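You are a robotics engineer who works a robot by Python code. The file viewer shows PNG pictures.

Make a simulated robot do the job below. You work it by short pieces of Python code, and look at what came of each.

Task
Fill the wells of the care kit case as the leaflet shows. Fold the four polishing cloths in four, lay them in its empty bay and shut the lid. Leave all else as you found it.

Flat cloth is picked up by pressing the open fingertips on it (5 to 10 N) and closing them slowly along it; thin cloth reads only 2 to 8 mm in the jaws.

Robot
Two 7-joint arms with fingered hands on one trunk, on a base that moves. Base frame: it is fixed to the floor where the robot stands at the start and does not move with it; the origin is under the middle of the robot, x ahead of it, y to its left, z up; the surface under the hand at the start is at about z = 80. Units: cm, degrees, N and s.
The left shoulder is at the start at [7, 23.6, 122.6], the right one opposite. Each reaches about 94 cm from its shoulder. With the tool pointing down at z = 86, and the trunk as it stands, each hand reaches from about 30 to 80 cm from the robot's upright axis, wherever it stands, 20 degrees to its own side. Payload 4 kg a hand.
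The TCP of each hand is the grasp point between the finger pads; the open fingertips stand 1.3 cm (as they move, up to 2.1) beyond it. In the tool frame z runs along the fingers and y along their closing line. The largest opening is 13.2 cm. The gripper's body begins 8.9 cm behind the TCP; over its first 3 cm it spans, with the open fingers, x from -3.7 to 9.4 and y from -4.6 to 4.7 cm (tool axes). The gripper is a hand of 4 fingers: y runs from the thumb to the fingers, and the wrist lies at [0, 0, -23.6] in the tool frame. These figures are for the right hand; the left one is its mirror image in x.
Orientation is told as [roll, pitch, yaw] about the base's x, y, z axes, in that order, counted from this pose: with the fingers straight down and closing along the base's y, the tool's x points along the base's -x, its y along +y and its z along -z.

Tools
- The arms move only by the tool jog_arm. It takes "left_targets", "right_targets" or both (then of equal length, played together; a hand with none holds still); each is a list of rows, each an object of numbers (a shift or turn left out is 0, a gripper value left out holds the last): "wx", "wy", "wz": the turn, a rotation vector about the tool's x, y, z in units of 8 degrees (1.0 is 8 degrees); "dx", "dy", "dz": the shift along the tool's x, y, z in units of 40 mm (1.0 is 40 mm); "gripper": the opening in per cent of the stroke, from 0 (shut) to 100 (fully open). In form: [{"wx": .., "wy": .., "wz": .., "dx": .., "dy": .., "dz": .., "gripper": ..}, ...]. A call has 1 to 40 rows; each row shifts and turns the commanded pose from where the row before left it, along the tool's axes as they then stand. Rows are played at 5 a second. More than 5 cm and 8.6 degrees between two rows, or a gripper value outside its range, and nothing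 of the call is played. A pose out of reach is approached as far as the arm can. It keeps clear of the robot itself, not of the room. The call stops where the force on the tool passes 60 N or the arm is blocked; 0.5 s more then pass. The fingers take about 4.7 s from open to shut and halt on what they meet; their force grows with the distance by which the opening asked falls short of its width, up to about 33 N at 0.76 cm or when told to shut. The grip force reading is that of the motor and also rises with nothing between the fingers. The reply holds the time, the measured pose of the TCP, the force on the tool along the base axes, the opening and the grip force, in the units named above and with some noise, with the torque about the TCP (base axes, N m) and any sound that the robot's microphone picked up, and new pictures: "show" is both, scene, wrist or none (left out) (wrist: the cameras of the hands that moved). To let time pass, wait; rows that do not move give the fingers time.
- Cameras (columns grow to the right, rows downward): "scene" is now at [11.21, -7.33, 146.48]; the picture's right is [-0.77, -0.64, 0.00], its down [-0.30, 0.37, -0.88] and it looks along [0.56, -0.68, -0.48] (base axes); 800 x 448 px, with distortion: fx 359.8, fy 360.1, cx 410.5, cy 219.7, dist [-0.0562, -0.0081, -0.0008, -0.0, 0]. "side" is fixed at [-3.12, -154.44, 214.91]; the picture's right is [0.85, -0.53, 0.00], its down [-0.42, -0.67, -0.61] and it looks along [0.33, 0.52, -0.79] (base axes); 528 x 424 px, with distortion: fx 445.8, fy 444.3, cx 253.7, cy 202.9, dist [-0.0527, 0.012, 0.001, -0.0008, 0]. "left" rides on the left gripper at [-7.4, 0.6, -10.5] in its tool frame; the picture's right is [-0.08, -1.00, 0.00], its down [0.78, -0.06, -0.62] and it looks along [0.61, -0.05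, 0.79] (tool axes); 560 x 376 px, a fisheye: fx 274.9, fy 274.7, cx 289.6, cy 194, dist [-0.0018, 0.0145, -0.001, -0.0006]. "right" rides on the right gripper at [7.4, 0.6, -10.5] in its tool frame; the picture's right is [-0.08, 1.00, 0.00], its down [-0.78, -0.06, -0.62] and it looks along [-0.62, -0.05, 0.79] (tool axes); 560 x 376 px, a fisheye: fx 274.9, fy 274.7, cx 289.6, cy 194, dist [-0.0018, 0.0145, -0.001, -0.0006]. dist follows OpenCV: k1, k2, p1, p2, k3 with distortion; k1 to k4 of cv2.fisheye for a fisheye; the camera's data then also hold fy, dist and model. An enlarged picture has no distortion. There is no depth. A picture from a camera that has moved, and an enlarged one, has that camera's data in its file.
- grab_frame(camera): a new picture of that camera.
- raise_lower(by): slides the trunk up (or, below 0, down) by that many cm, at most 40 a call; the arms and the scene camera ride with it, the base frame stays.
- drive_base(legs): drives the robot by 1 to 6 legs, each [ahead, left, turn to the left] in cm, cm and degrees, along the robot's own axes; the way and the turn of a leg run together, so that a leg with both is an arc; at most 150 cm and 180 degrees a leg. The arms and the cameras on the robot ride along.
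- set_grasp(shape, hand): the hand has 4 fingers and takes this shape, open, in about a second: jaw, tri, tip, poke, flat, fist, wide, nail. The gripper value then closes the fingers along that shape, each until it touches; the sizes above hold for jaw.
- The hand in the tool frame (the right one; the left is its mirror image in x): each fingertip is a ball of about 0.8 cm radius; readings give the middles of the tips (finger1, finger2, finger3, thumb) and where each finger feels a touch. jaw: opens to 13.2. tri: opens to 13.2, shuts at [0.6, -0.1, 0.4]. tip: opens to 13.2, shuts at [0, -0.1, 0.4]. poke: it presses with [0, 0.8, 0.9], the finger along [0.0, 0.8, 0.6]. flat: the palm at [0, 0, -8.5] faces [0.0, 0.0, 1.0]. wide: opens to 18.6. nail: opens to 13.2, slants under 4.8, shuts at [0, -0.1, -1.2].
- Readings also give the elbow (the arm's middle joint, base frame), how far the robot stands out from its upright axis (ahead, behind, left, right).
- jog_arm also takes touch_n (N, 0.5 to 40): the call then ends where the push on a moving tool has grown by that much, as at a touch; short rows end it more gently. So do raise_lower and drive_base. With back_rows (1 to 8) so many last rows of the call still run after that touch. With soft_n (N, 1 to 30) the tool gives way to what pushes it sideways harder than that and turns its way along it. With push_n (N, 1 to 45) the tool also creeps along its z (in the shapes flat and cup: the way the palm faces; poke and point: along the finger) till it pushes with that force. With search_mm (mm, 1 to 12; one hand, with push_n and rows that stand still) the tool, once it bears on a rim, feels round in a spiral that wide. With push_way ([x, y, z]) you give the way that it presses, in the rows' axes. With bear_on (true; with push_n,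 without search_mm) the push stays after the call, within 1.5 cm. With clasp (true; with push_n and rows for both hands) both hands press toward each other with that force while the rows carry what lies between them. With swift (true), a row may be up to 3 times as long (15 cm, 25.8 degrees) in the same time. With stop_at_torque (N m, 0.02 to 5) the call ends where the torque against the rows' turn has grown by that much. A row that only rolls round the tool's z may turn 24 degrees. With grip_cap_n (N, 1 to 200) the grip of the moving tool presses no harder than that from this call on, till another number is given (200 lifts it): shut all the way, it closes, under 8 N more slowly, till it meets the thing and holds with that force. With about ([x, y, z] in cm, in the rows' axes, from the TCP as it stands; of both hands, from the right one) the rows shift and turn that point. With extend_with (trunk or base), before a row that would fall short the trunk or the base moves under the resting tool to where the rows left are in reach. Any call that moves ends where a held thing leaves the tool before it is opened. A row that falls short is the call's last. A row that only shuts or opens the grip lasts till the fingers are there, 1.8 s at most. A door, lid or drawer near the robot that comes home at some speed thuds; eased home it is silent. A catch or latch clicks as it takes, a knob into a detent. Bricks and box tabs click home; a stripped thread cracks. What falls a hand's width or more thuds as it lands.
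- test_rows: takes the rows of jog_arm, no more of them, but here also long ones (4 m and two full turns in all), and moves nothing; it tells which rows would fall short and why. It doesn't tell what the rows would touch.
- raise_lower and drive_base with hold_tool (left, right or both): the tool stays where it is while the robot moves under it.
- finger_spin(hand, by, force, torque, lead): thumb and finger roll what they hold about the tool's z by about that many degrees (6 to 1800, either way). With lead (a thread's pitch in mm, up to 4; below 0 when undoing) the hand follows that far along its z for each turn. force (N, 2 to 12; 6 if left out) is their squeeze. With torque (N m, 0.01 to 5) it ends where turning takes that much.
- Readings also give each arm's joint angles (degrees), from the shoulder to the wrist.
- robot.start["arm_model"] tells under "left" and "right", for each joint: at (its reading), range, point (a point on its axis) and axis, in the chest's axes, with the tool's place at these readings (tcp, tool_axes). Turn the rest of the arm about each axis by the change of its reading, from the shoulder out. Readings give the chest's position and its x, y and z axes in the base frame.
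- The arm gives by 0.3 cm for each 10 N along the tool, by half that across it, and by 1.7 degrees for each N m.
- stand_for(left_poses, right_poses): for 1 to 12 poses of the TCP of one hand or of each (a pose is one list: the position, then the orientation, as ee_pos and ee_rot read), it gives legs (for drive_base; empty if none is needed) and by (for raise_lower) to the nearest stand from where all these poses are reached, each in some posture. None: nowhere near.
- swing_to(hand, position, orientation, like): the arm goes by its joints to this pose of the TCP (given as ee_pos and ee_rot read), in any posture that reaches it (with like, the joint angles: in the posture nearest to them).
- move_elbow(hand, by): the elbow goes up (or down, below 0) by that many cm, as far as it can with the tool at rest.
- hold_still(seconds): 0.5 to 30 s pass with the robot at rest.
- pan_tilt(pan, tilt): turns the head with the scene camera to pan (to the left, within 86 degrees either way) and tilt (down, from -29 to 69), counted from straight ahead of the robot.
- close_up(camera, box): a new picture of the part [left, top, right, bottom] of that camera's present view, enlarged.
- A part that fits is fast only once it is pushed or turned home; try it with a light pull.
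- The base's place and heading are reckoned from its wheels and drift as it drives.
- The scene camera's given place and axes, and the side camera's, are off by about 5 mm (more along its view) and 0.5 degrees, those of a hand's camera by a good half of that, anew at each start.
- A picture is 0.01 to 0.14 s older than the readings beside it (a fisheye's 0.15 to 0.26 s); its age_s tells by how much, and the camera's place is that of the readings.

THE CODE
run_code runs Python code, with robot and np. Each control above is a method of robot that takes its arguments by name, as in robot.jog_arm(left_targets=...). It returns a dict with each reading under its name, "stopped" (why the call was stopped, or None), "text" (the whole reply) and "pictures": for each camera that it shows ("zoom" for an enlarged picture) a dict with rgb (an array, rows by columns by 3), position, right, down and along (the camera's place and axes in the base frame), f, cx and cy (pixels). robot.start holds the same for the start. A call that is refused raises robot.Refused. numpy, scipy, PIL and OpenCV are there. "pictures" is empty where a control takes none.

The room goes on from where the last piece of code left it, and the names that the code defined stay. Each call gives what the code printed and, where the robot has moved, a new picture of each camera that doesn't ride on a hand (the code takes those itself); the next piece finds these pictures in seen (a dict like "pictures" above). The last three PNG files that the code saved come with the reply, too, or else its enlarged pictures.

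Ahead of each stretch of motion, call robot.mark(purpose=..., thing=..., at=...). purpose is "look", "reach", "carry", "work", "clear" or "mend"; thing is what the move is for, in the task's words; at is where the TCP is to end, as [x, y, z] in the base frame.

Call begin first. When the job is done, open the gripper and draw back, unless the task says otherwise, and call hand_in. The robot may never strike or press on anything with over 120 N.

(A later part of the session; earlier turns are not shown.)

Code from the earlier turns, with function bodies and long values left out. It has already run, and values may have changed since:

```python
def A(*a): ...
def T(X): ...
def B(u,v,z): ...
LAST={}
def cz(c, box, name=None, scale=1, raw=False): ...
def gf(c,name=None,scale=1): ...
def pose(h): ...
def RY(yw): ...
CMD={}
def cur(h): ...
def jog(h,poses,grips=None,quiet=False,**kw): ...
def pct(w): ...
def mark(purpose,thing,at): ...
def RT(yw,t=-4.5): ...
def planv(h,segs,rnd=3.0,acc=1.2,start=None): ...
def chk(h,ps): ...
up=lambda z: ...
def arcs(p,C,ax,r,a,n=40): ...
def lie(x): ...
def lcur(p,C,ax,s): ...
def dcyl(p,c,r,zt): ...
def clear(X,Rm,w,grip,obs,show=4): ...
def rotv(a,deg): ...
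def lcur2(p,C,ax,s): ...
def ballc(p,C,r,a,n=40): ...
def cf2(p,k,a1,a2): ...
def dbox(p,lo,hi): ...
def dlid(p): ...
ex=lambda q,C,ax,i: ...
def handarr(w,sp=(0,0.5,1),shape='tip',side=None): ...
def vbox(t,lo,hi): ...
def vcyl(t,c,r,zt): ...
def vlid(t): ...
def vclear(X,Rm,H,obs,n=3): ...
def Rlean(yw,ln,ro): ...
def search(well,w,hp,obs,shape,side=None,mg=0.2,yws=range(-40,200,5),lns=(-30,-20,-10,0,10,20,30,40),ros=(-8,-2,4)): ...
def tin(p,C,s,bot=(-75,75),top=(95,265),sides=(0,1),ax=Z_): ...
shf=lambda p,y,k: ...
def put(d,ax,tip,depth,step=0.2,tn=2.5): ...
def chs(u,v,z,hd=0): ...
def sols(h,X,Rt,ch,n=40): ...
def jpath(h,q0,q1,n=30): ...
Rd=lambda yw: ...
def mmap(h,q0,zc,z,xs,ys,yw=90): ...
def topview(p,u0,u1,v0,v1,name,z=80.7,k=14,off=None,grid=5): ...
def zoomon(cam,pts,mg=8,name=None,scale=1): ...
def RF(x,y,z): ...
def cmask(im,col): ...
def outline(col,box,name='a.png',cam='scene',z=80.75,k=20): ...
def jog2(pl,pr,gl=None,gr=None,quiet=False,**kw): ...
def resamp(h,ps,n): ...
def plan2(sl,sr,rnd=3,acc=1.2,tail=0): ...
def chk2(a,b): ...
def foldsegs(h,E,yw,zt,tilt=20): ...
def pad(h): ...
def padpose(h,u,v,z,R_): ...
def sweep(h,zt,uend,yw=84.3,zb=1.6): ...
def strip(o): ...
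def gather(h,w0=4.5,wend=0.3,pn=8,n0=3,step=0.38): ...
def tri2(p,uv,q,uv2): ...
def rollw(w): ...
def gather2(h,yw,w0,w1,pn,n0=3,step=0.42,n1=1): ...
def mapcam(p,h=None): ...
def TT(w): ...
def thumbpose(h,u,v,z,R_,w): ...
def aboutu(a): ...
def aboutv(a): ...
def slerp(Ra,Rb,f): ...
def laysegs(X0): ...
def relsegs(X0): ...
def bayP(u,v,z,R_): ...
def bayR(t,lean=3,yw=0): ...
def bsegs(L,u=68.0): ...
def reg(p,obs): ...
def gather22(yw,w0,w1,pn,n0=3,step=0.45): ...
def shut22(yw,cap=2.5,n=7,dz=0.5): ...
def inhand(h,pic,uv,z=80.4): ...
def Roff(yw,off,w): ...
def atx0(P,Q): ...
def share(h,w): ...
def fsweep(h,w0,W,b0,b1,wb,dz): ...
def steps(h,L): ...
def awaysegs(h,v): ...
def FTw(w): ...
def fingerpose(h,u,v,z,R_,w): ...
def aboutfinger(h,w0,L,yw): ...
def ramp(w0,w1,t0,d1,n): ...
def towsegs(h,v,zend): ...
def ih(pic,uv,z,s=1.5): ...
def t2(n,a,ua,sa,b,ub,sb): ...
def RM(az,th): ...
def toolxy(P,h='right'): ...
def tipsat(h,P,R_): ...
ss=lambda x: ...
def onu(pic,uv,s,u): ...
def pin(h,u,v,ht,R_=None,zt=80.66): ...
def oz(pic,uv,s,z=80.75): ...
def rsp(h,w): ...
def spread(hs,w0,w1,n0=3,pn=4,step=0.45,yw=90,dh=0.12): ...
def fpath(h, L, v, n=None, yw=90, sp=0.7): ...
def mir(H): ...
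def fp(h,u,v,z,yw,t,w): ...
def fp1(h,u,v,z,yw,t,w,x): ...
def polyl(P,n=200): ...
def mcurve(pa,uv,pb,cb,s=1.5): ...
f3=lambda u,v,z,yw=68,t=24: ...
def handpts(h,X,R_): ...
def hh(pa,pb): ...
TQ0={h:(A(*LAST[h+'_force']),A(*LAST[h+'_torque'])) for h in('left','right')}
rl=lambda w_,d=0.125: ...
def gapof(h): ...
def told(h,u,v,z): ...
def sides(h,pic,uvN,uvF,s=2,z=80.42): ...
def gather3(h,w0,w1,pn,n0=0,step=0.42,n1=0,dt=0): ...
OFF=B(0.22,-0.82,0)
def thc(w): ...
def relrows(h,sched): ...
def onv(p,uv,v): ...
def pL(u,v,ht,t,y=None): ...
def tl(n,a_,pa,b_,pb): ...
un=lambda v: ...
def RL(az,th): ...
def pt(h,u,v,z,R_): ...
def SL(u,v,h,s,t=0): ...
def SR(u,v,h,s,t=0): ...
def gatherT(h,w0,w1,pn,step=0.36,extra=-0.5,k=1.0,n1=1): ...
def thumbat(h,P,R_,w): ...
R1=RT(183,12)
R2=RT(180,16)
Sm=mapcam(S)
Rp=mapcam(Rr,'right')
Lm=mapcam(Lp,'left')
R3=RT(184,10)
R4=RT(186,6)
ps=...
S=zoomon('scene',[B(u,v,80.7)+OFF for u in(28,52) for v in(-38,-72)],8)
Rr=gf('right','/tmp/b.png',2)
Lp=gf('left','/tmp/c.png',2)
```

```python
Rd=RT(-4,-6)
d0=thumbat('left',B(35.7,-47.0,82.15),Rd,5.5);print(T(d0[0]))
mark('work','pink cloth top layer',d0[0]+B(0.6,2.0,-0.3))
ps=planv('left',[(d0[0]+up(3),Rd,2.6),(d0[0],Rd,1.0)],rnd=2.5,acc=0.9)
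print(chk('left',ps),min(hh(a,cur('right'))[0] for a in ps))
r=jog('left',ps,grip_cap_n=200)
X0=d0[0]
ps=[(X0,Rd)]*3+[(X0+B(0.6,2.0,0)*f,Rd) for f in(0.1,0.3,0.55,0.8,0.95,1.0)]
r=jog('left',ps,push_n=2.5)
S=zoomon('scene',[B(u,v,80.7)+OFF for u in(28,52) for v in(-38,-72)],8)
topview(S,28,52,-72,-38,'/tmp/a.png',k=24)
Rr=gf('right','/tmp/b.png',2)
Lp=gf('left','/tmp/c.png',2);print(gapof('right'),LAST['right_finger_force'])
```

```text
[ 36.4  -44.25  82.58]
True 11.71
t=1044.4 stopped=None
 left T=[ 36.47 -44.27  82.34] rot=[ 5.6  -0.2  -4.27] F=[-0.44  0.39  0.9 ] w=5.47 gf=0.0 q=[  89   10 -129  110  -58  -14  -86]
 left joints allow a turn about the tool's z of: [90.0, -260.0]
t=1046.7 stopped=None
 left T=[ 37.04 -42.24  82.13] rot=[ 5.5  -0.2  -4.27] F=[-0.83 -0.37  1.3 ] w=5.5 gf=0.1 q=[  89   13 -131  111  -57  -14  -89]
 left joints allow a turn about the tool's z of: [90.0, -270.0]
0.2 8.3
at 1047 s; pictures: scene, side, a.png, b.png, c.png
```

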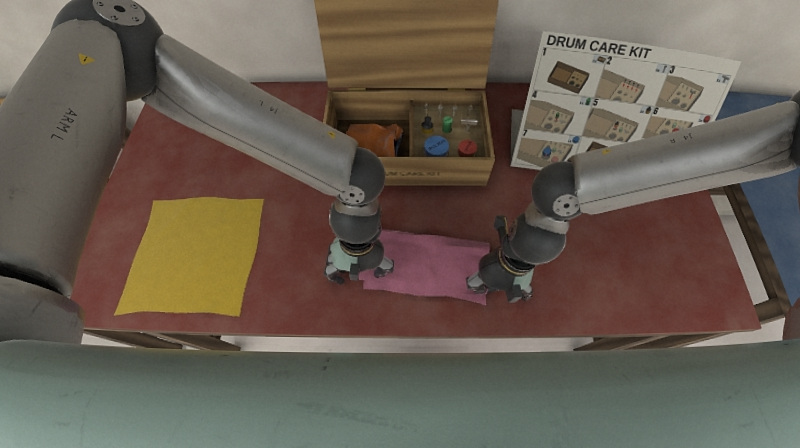

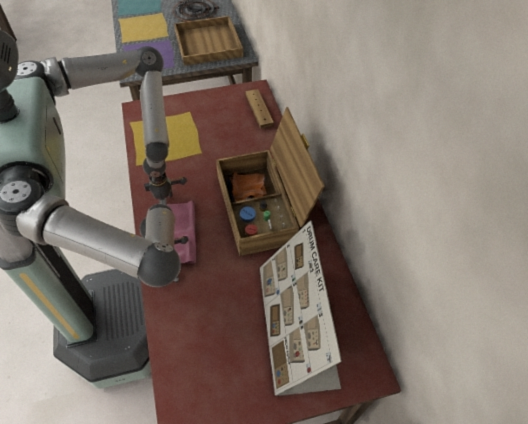

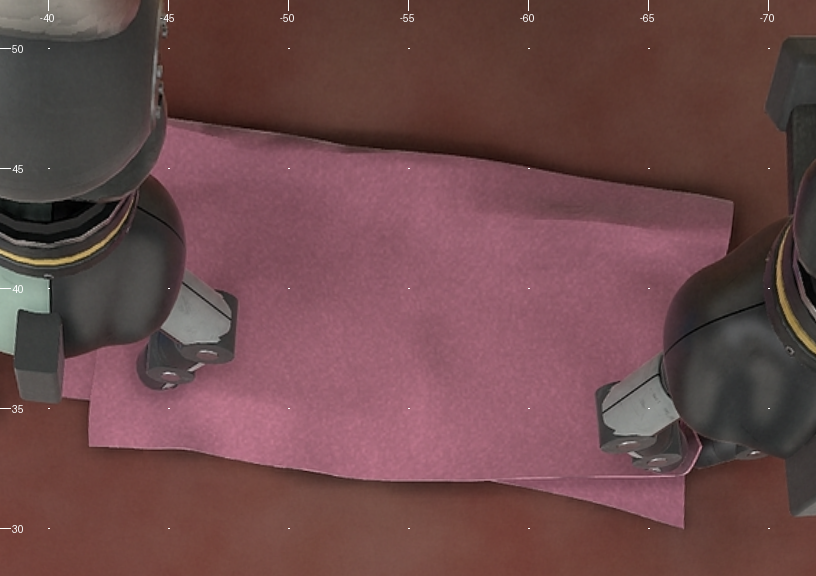

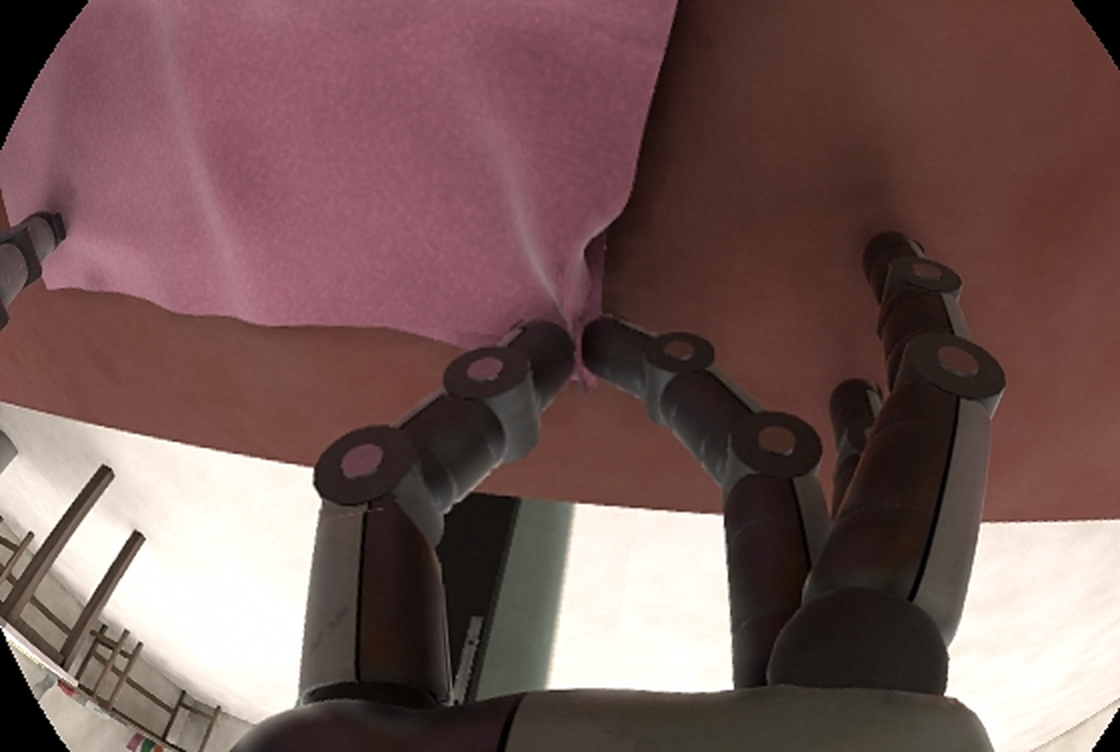

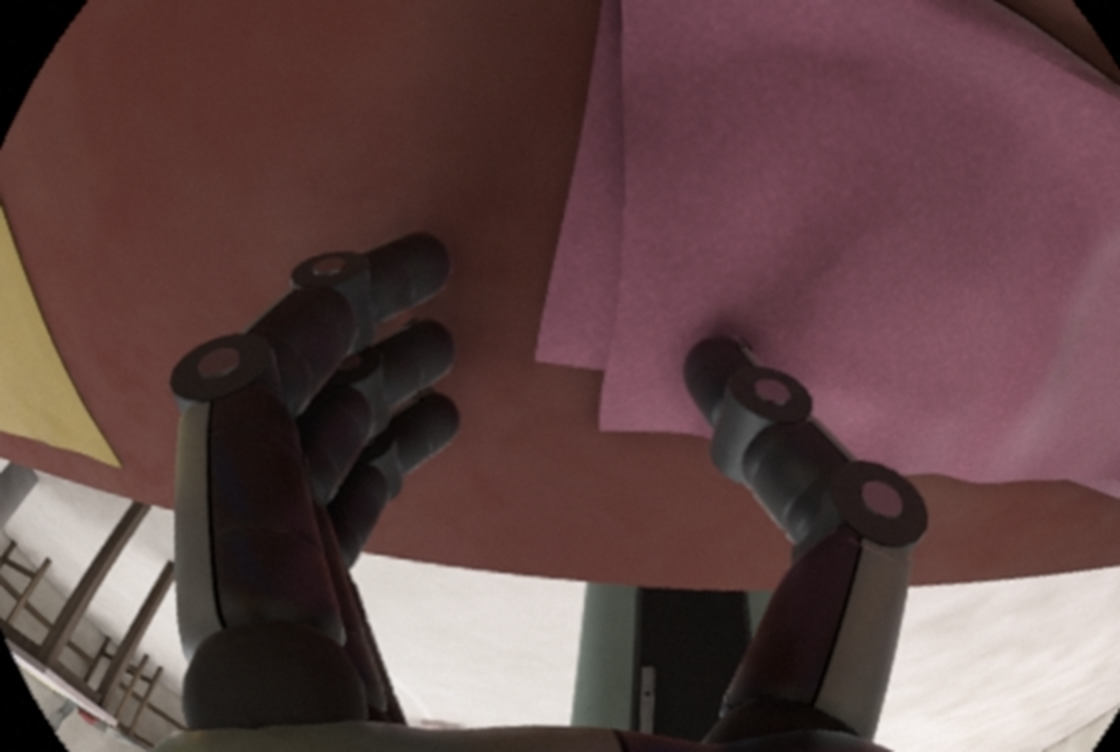

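```python
Xr,Rr_=cur('right');Xl,Rl=pose('left');CMD.pop('left',None)
mark('clear','pink cloth',told('right',38,-77,96))
rel=[(Xr+B(0,-0.15,0),Rr_),(Xr+B(-0.05,-0.6,0),Rr_),(Xr+B(-0.1,-1.3,0),Rr_),(Xr+B(-0.15,-2.2,0.1),Rr_),(Xr+B(-0.2,-3.2,0.5),Rr_)]
pr=rel+planv('right',[(Xr+B(0,-5.0,3.0),RT(180,3),2.0),(told('right',38,-77,96),RY(90),4.2)],rnd=2.5,acc=1.6,start=rel[-1])
gr=[pct(w) for w in(0.6,1.2,1.8,2.4,3.0)]+[pct(3.6)]*(len(pr)-5)
pl=[(Xl,Rl)]*4+planv('left',[(Xl+up(3),Rl,1.4),(told('left',39,-50,92),RY(-8),1.6)],rnd=2.5,acc=0.7,start=(Xl,Rl))
n=max(len(pl),len(pr));pl=pl+[pl[-1]]*(n-len(pl));gr=gr+[None]*(n-len(pr));pr=pr+[pr[-1]]*(n-len(pr))
print(n,chk('right',pr),min(hh(a,b)[0] for a,b in zip(pl,pr)))
r=jog2(pl,pr,[None]*n,gr,grip_cap_n=200)
S=zoomon('scene',[B(u,v,80.7)+OFF for u in(28,52) for v in(-38,-72)],8)
topview(S,28,52,-72,-38,'/tmp/a.png',k=24)
Rr=gf('right','/tmp/b.png',2)
Lp=gf('left','/tmp/c.png',2)
```

```text
21 True 14.08
t=1051.3 stopped=None
 left T=[ 39.48 -51.01  91.97] rot=[ 0.3   0.   -7.97] F=[-0.88  0.14  0.7 ] w=5.5 gf=0.1 q=[  97    9 -117  111  -63   -3  -88]
 right T=[ 38.09 -78.16  95.97] rot=[-0.3  -0.3  89.63] F=[0.19 0.06 0.  ] w=3.71 gf=0.1 q=[ 101   56 -116  130  -72   -7  -18]
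 left joints allow a turn about the tool's z of: [90.0, -260.0]
 right joints allow a turn about the tool's z of: [190.0, -150.0]
at 1051 s; pictures: scene, side, a.png, b.png, c.png
```

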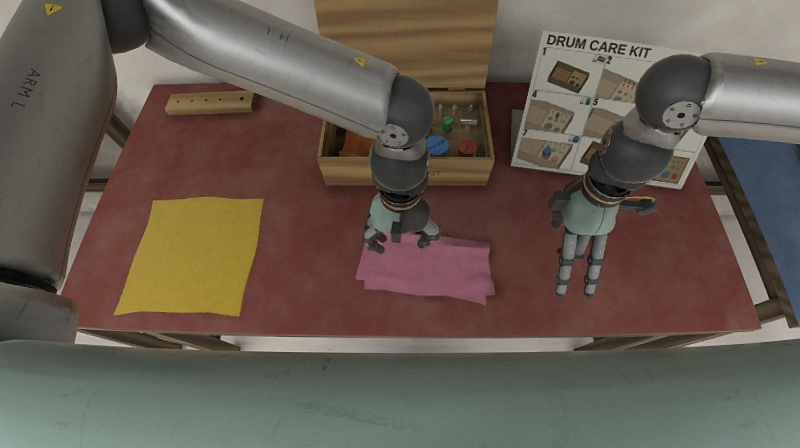

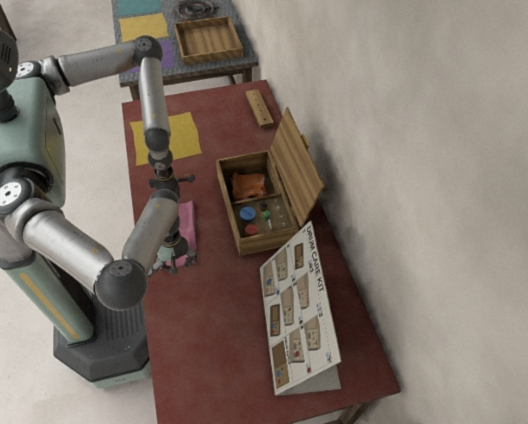

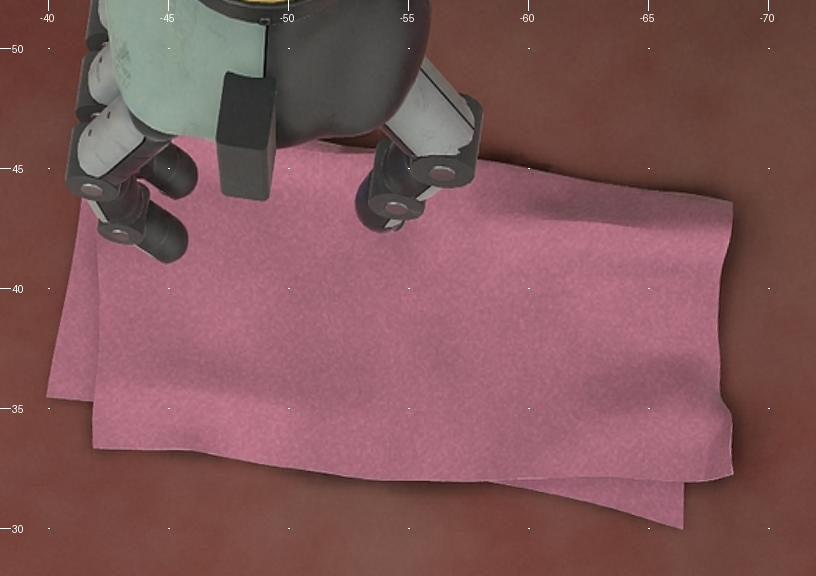

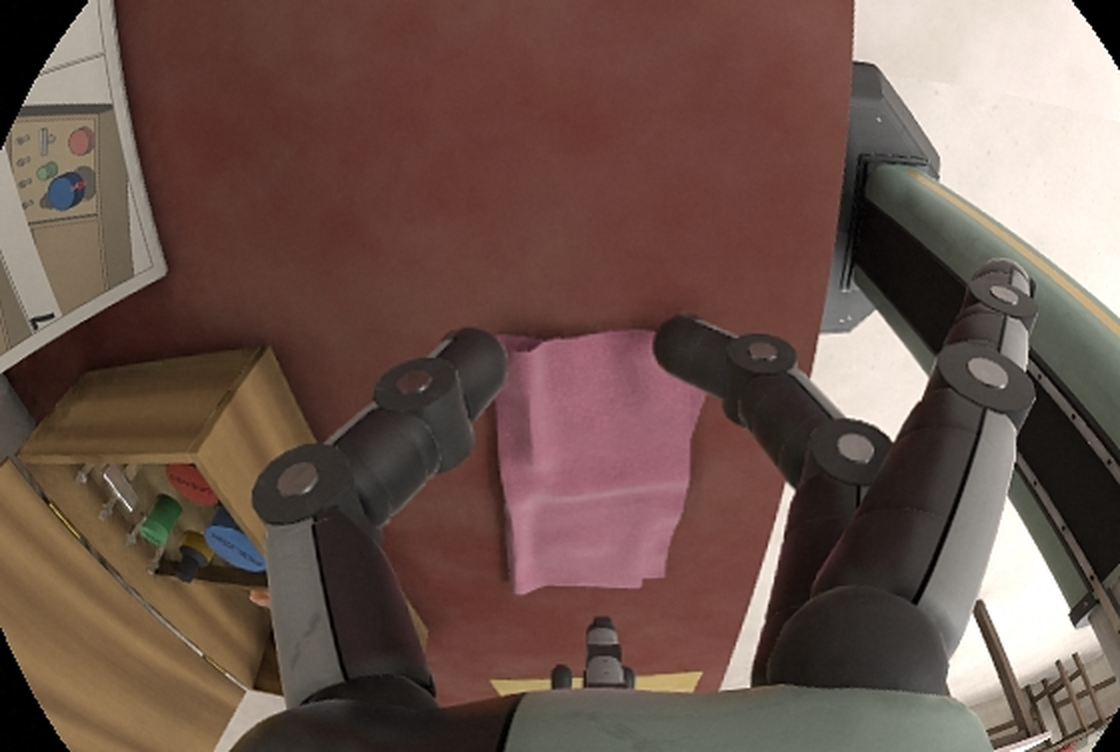

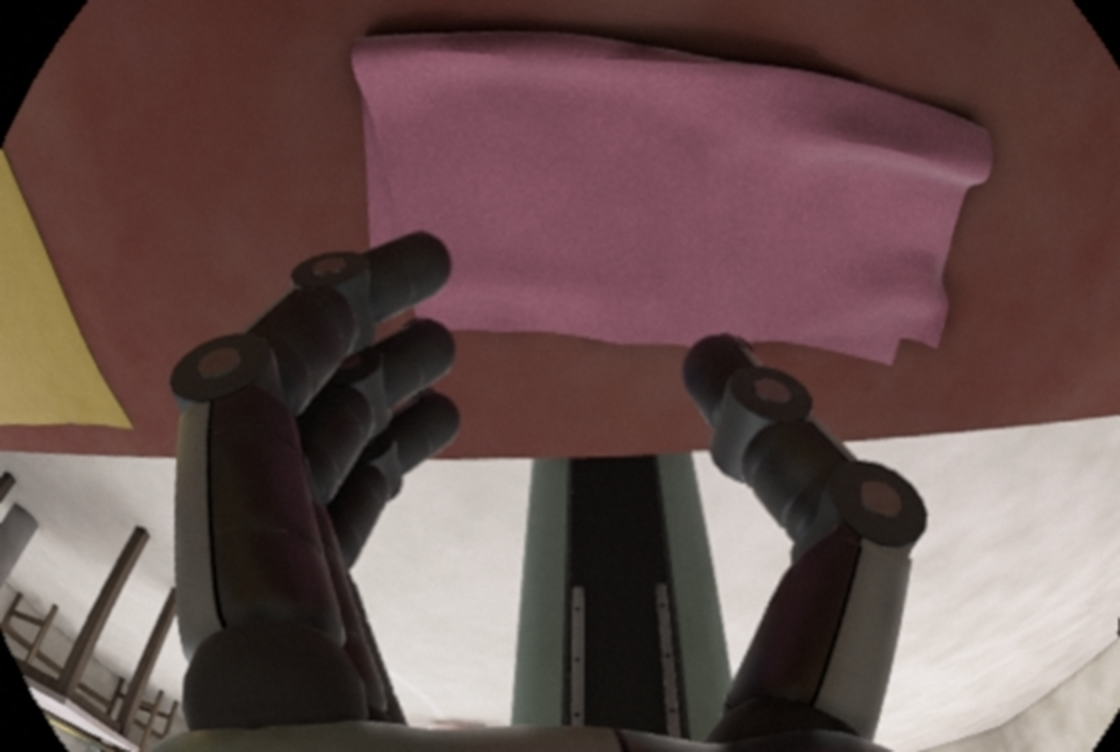

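```python
yw=-8.0
Rc=RT(yw,rollw(5.6)+0.4)
Xc=told('left',39.5,-54.55,82.35)
mark('reach','pink cloth',Xc-up(.5))
ps=planv('left',[(Xc+up(2.5),Rc,2.4),(Xc,Rc,1.0)],rnd=2.5,acc=0.9)
r=jog('left',ps+[ps[-1]],[pct(5.6)]*(len(ps)+1),grip_cap_n=200)
TQ0['left']=(A(*LAST['left_force']),A(*LAST['left_torque']))
Lp=gf('left','/tmp/c.png',2)
S=zoomon('scene',[B(u,v,80.7)+OFF for u in(28,52) for v in(-38,-72)],8)
topview(S,28,52,-72,-38,'/tmp/a.png',k=24);print(LAST['left_fingertips'])
```

```text
t=1053.7 stopped=None
 left T=[ 40.03 -55.58  82.22] rot=[ 0.8   0.2  -7.97] F=[-0.69  0.2   0.5 ] w=5.5 gf=0.0 q=[  86   -1 -123   94  -58   -6  -93]
 left joints allow a turn about the tool's z of: [90.0, -270.0]
[[-2.29, 3.41, 0.59], [0.0, 3.54, 0.47], [2.24, 3.59, 0.54], [0.07, -3.82, 0.34]]
at 1054 s; pictures: scene, side, c.png, a.png
```

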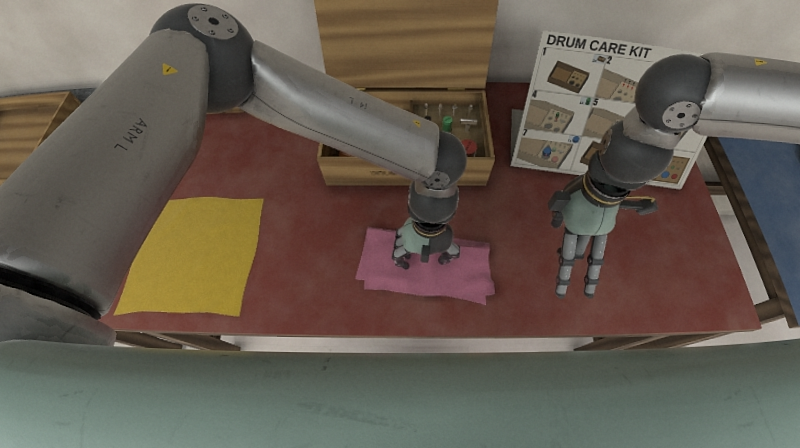

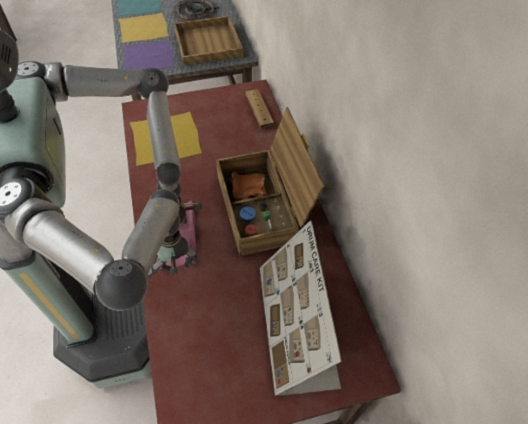

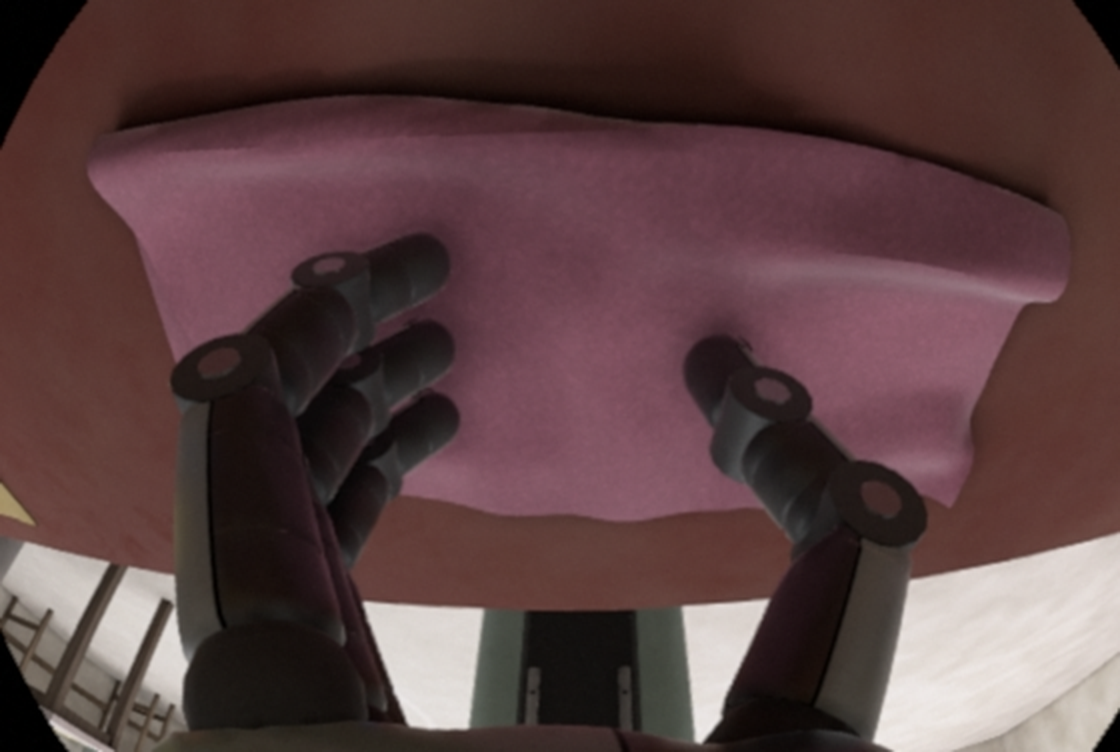

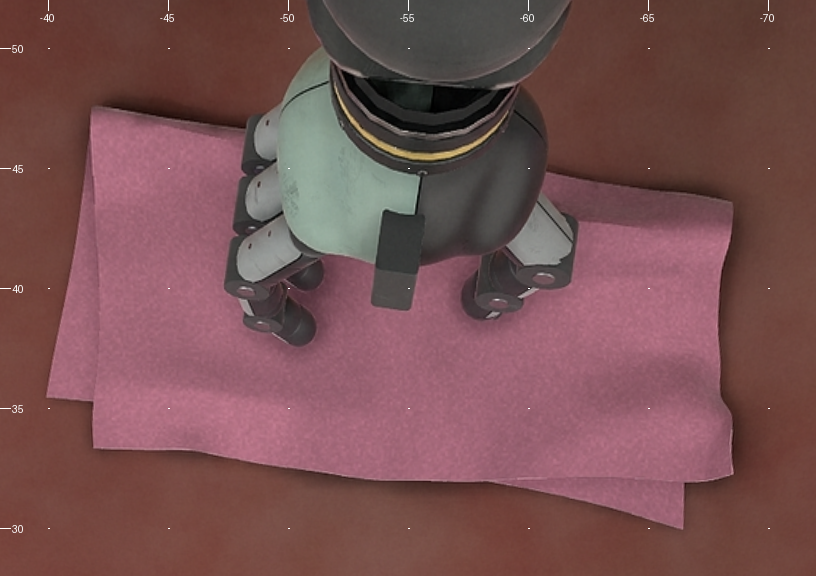

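```python
mark('work','pink cloth',Xc-up(.6))
Xn=cur('left')[0]
r=jog('left',[(Xn,Rc)]*5,push_n=7,bear_on=True)
share('left',5.5)
```

```text
t=1054.9 stopped=None
 left T=[ 40.   -55.52  81.73] rot=[ 0.7   0.1  -7.97] F=[-1.83  0.47  7.3 ] w=5.54 gf=0.1 q=[  85   -1 -123   93  -58   -7  -94]
 left joints allow a turn about the tool's z of: [90.0, -280.0]
left Fz 6.8 Fy 0.2 centre of pressure y -0.12 of +- 3.7 [[-2.29, 3.57, 0.48], [0.01, 3.52, 0.51], [2.24, 3.59, 0.54], [0.03, -3.65, 0.35]]
at 1055 s; pictures: scene, side
```

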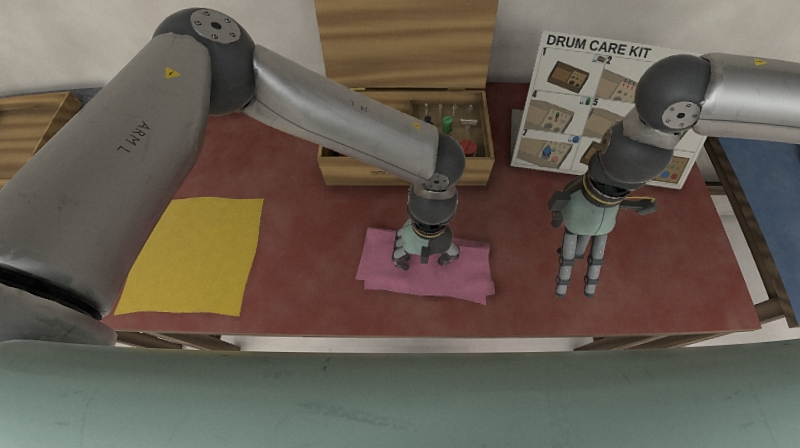

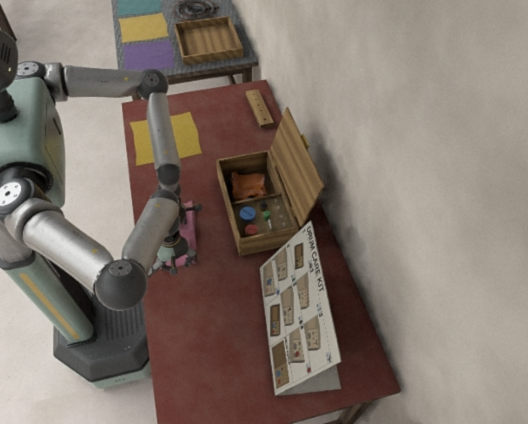

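```python
r=gatherT('left',5.55,0.6,7,k=1.08)
print(LAST['left_fingertips'],gapof('left'))
Lp=gf('left','/tmp/c.png',2)
S=zoomon('scene',[B(u,v,80.7)+OFF for u in(28,52) for v in(-38,-72)],8)
topview(S,28,52,-72,-38,'/tmp/a.png',k=24)
Rr=zoomon('right',[B(u,v,z)+OFF for u in(28,50) for v in(-44,-70) for z in(80.7,85)],8,'/tmp/b.png')
```

```text
t=1058.4 stopped=None
 left T=[ 39.67 -58.13  81.68] rot=[ 3.8  -0.1  -7.97] F=[-0.25  2.12  9.6 ] w=0.51 gf=4.9 q=[  84   -8 -123   87  -62   -5  -92]
 left joints allow a turn about the tool's z of: [90.0, -270.0]
[[-2.25, 0.65, 0.37], [0.03, 1.31, 0.6], [2.33, 0.63, 0.3], [0.01, -0.33, -0.09]] 0.18
at 1059 s; pictures: scene, side, c.png, a.png, b.png
```

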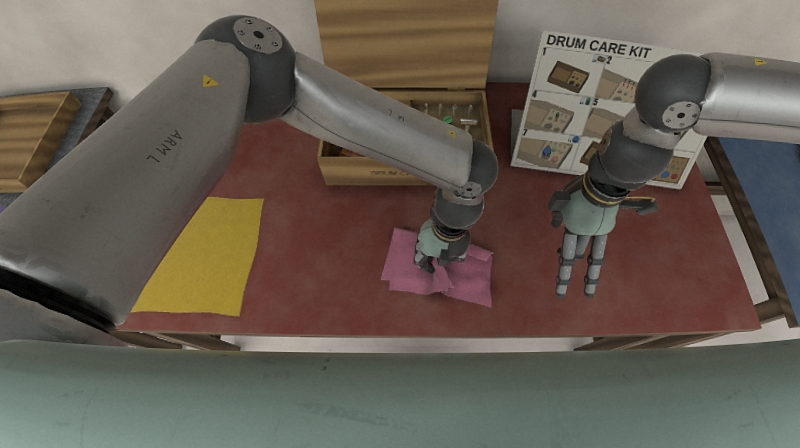

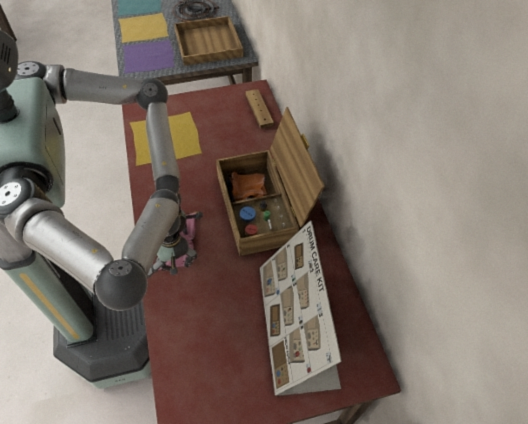

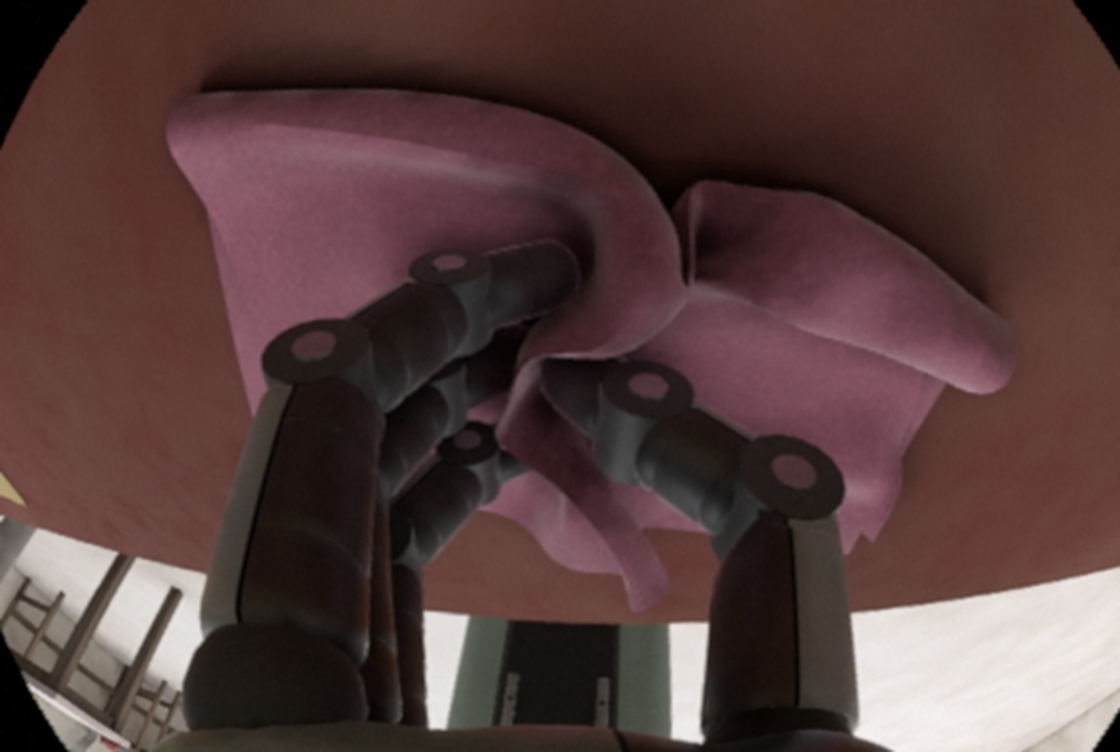

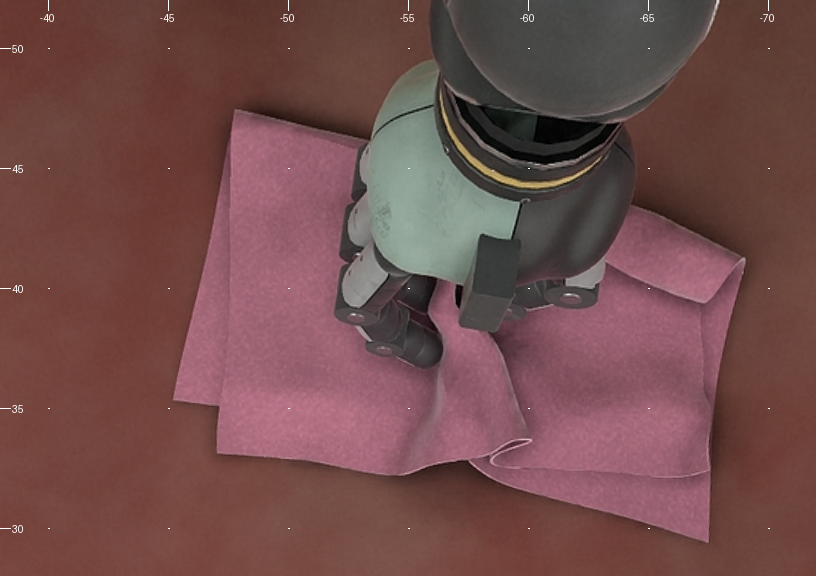

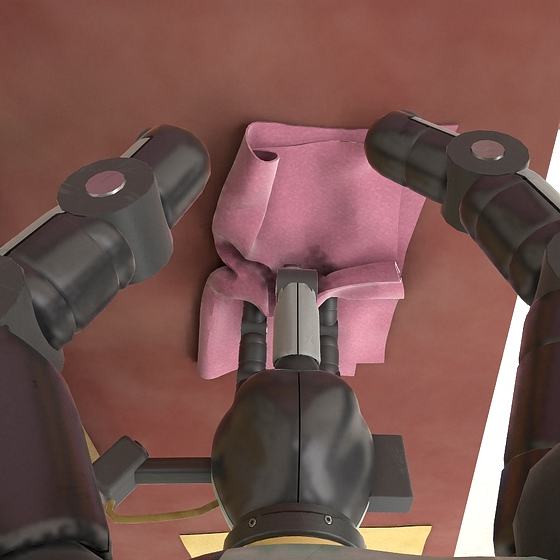

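```python
S2=zoomon('scene',[B(u,v,80.7)+OFF for u in(29,42) for v in(-52,-64)],4,'/tmp/a.png')
L2=cz('left',[210,110,380,320],'/tmp/b.png')
R2_=zoomon('right',[B(u,v,z)+OFF for u in(30,47) for v in(-54,-64) for z in(80.7,85)],4,'/tmp/c.png')
print(r['text'])
```

```text
clock: 1058.4
left_ee_pos: [20.2, -67.41, 81.68]
left_ee_rot: [3.8, -0.1, -25.6]
left_force: [0.4, 2.1, 9.6]
left_torque: [0.01, -0.21, -0.03]
left_width: 0.51
left_finger_force: 4.9
left_shape: jaw
left_fingertips: [[-2.25, 0.65, 0.37], [0.03, 1.31, 0.6], [2.33, 0.63, 0.3], [0.01, -0.33, -0.09]]
left_joint angles: [84.0, -8.1, -122.7, 87.4, -61.7, -4.9, -91.6]
left_elbow: [27.5, -46.9, 128.09]
right_ee_pos: [12.6, -86.02, 95.97]
right_ee_rot: [-0.3, -0.3, 72.1]
right_force: [0.4, 0.0, 0.2]
right_torque: [0.03, 0.07, 0.0]
right_width: 3.71
right_finger_force: 0.1
right_shape: tip
right_fingertips: [[2.26, 10.21, -1.23], [0.01, 2.67, 0.5], [-2.29, 10.19, -1.16], [-0.09, -2.79, 0.29]]
right_joint angles: [100.7, 56.2, -116.5, 130.3, -72.3, -6.9, -18.1]
right_elbow: [-4.49, -106.91, 136.02]
left joints allow a turn about the tool's z of: [90.0, -270.0]
trunk travel left (down, up): [-81.3, 12.7]
robot x, y, heading: [-16.14, -49.54, -17.5]
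stands out: [50.0, 29.0, 30.0, 58.0]
chest position: [-16.01, -49.93, 133.44]
chest axes: [[0.9525, -0.3046, -0.0012], [0.3046, 0.9525, 0.0005], [0.001, -0.0008, 1.0]]
head pan, tilt: [0.1, 62.0]
at 1059 s; pictures: a.png, b.png, c.png
```

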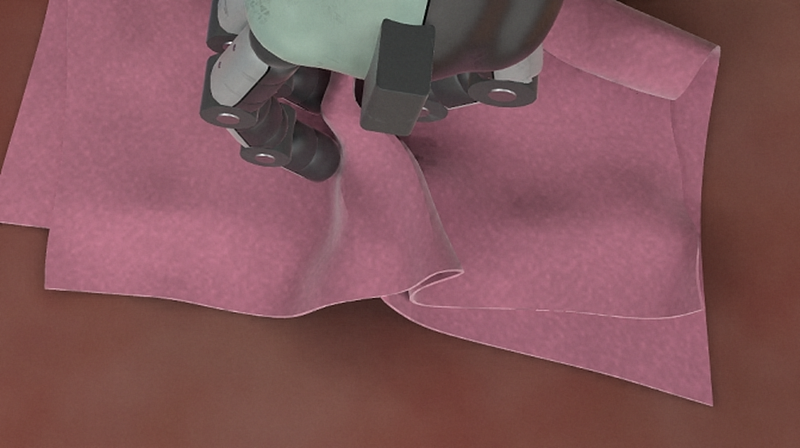

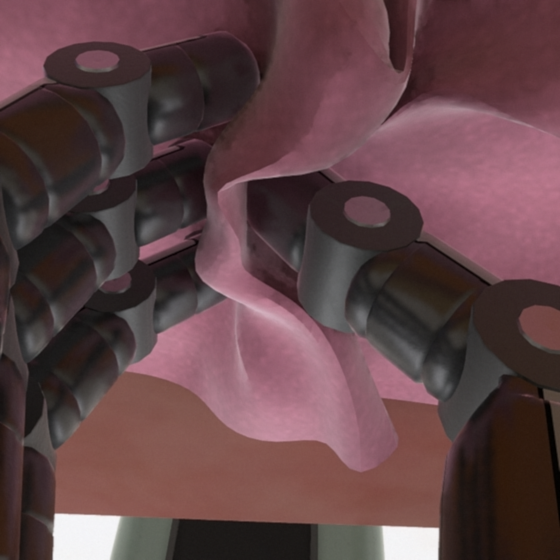

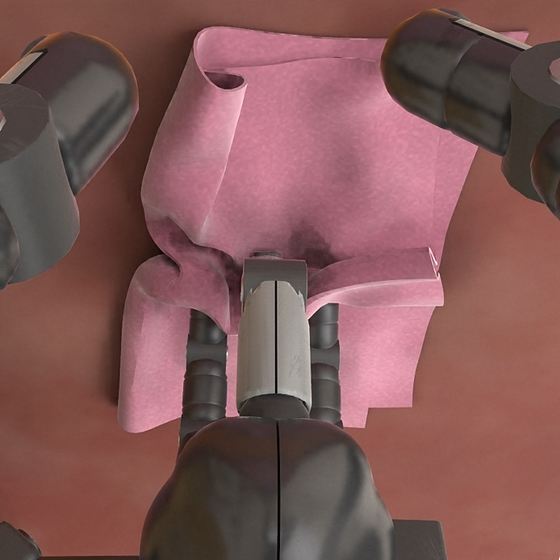

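```python
X0,R_=pose('left');CMD.pop('left',None)
Rl0=RT(yw,-1.5)
mark('work','pink cloth',X0+up(17))
zs=[0.2,0.4,0.5,0.6,0.9,1.4,2.1,2.9,3.7,4.4,4.9,5.1]
from scipy.spatial.transform import Rotation as Rot,Slerp
sl=Slerp([0,1],Rot.from_matrix([R_,Rl0]))
ps=[(X0+up(z)+B(0.1,0.7,0)*z/5.1,sl(min(1,z/3)).as_matrix()) for z in zs]
r=jog('left',ps,[0]*len(ps),grip_cap_n=4.5)
print(LAST['left_fingertips'],gapof('left'))
Lp=gf('left','/tmp/c.png',2)
S=zoomon('scene',[B(u,v,80.7)+OFF for u in(28,52) for v in(-42,-72)],8,'/tmp/a.png')
Rr=zoomon('right',[B(u,v,z)+OFF for u in(28,50) for v in(-48,-70) for z in(80.7,88)],8,'/tmp/b.png')
```

```text
t=1062.0 stopped=None
 left T=[ 39.72 -57.47  86.49] rot=[ 1.4   0.2  -7.97] F=[-1.3   0.11  0.5 ] w=0.29 gf=4.3 q=[  89   -3 -118   96  -63   -4  -90]
 left joints allow a turn about the tool's z of: [100.0, -270.0]
[[-2.34, 0.79, 0.48], [-0.01, 1.03, 0.57], [2.29, 0.86, 0.55], [0.1, -0.72, 0.21]] 0.19
at 1062 s; pictures: scene, side, c.png, a.png, b.png
```

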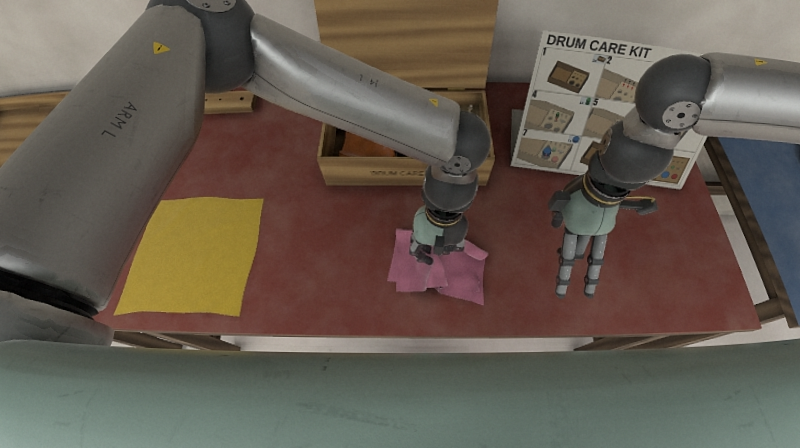

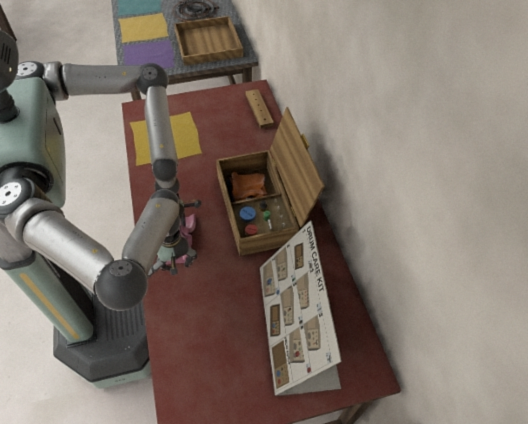

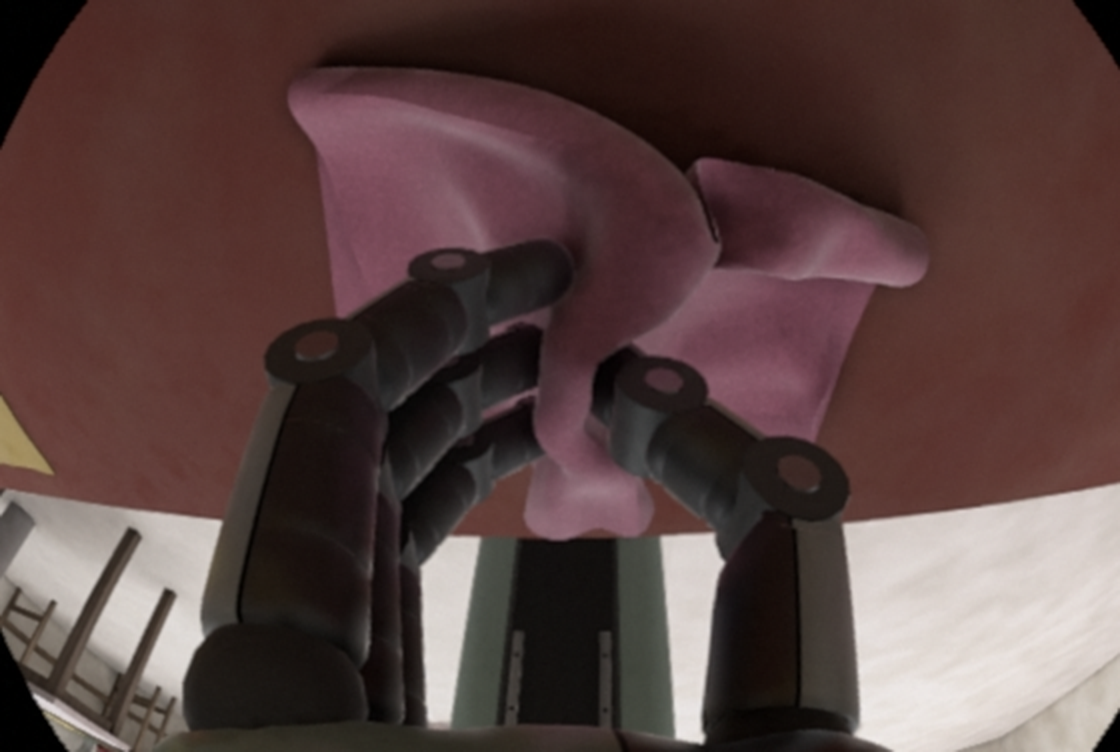

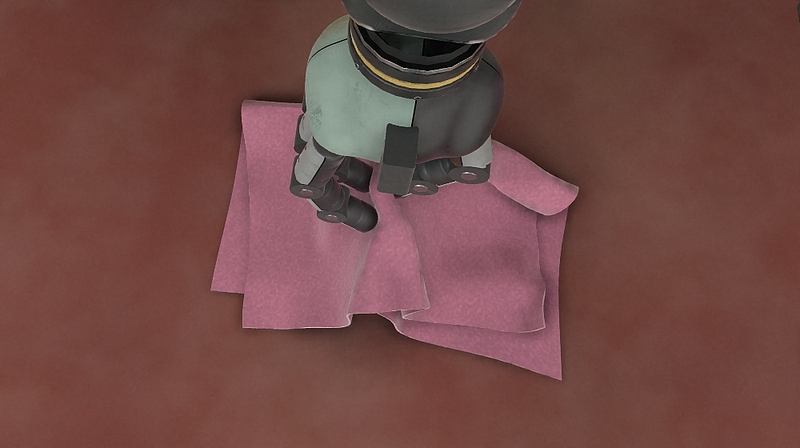

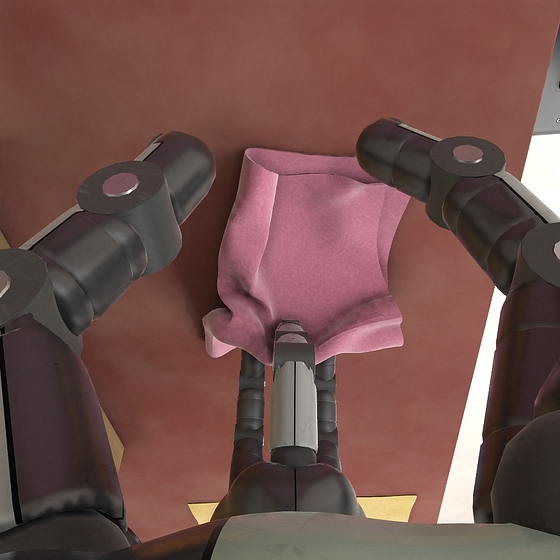

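```python
Sm=mapcam(S)
for n_,uv,z in(('bot L',(211,291),80.75),('top L',(243,328),80.9),('fold L',(242,101),82),('bot R',(562,380),80.75),('top R',(545,329),81.2),('fold R',(579,188),82)): print(n_,oz(Sm,uv,1,z))
S2=zoomon('scene',[B(u,v,80.7)+OFF for u in(29,38) for v in(-52,-62)],4,'/tmp/a.png')
Z2=zoomon('side',[B(u,v,z)+OFF for u in(30,48) for v in(-48,-70) for z in (81,88)],4,'/tmp/c.png')
L2=cz('left',[210,60,400,290],'/tmp/b.png')
```

```text
bot L [ 35.01 -46.62  80.75]
top L [ 32.81 -48.47  80.9 ]
fold L [ 46.39 -48.23  82.  ]
bot R [ 29.9  -65.98  80.75]
top R [ 32.63 -65.22  81.2 ]
fold R [ 40.72 -67.8   82.  ]
at 1062 s; pictures: a.png, c.png, b.png
```

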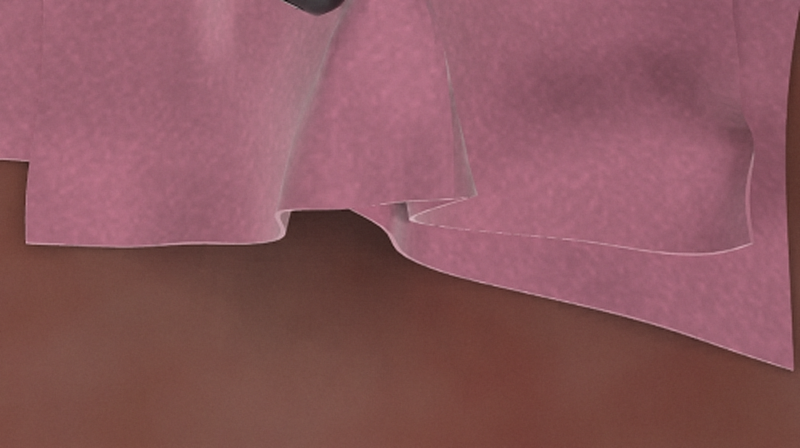

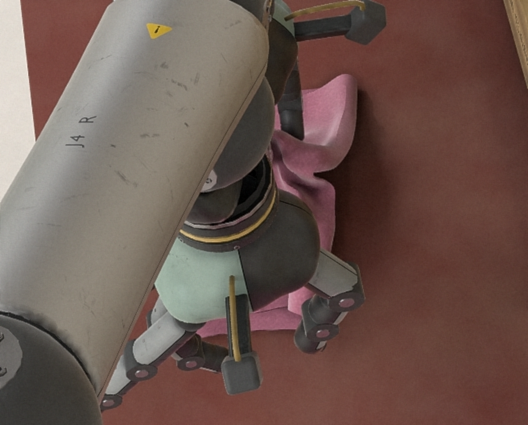

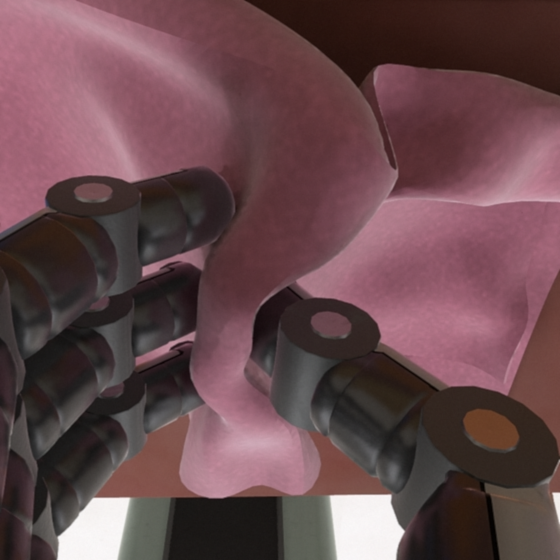

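```python
X1=cur('left')[0]
ps=planv('left',[(X1+up(4.0),Rl0,0.7)],acc=0.3)
r=jog('left',ps)
print(LAST['left_fingertips'],gapof('left'))
Lp=gf('left','/tmp/c.png',2)
S=zoomon('scene',[B(u,v,80.7)+OFF for u in(28,52) for v in(-42,-72)],8,'/tmp/a.png')
Rr=zoomon('right',[B(u,v,z)+OFF for u in(28,50) for v in(-48,-70) for z in(80.7,91)],8,'/tmp/b.png')
```

```text
t=1064.1 stopped=None
 left T=[ 39.73 -57.38  90.49] rot=[ 1.4   0.2  -7.97] F=[-0.69  0.2   0.4 ] w=0.29 gf=4.4 q=[  93   -2 -115  100  -66   -1  -87]
 left joints allow a turn about the tool's z of: [100.0, -260.0]
[[-2.34, 0.79, 0.48], [-0.01, 1.03, 0.57], [2.29, 0.86, 0.55], [0.1, -0.72, 0.21]] 0.19
at 1064 s; pictures: scene, side, c.png, a.png, b.png
```

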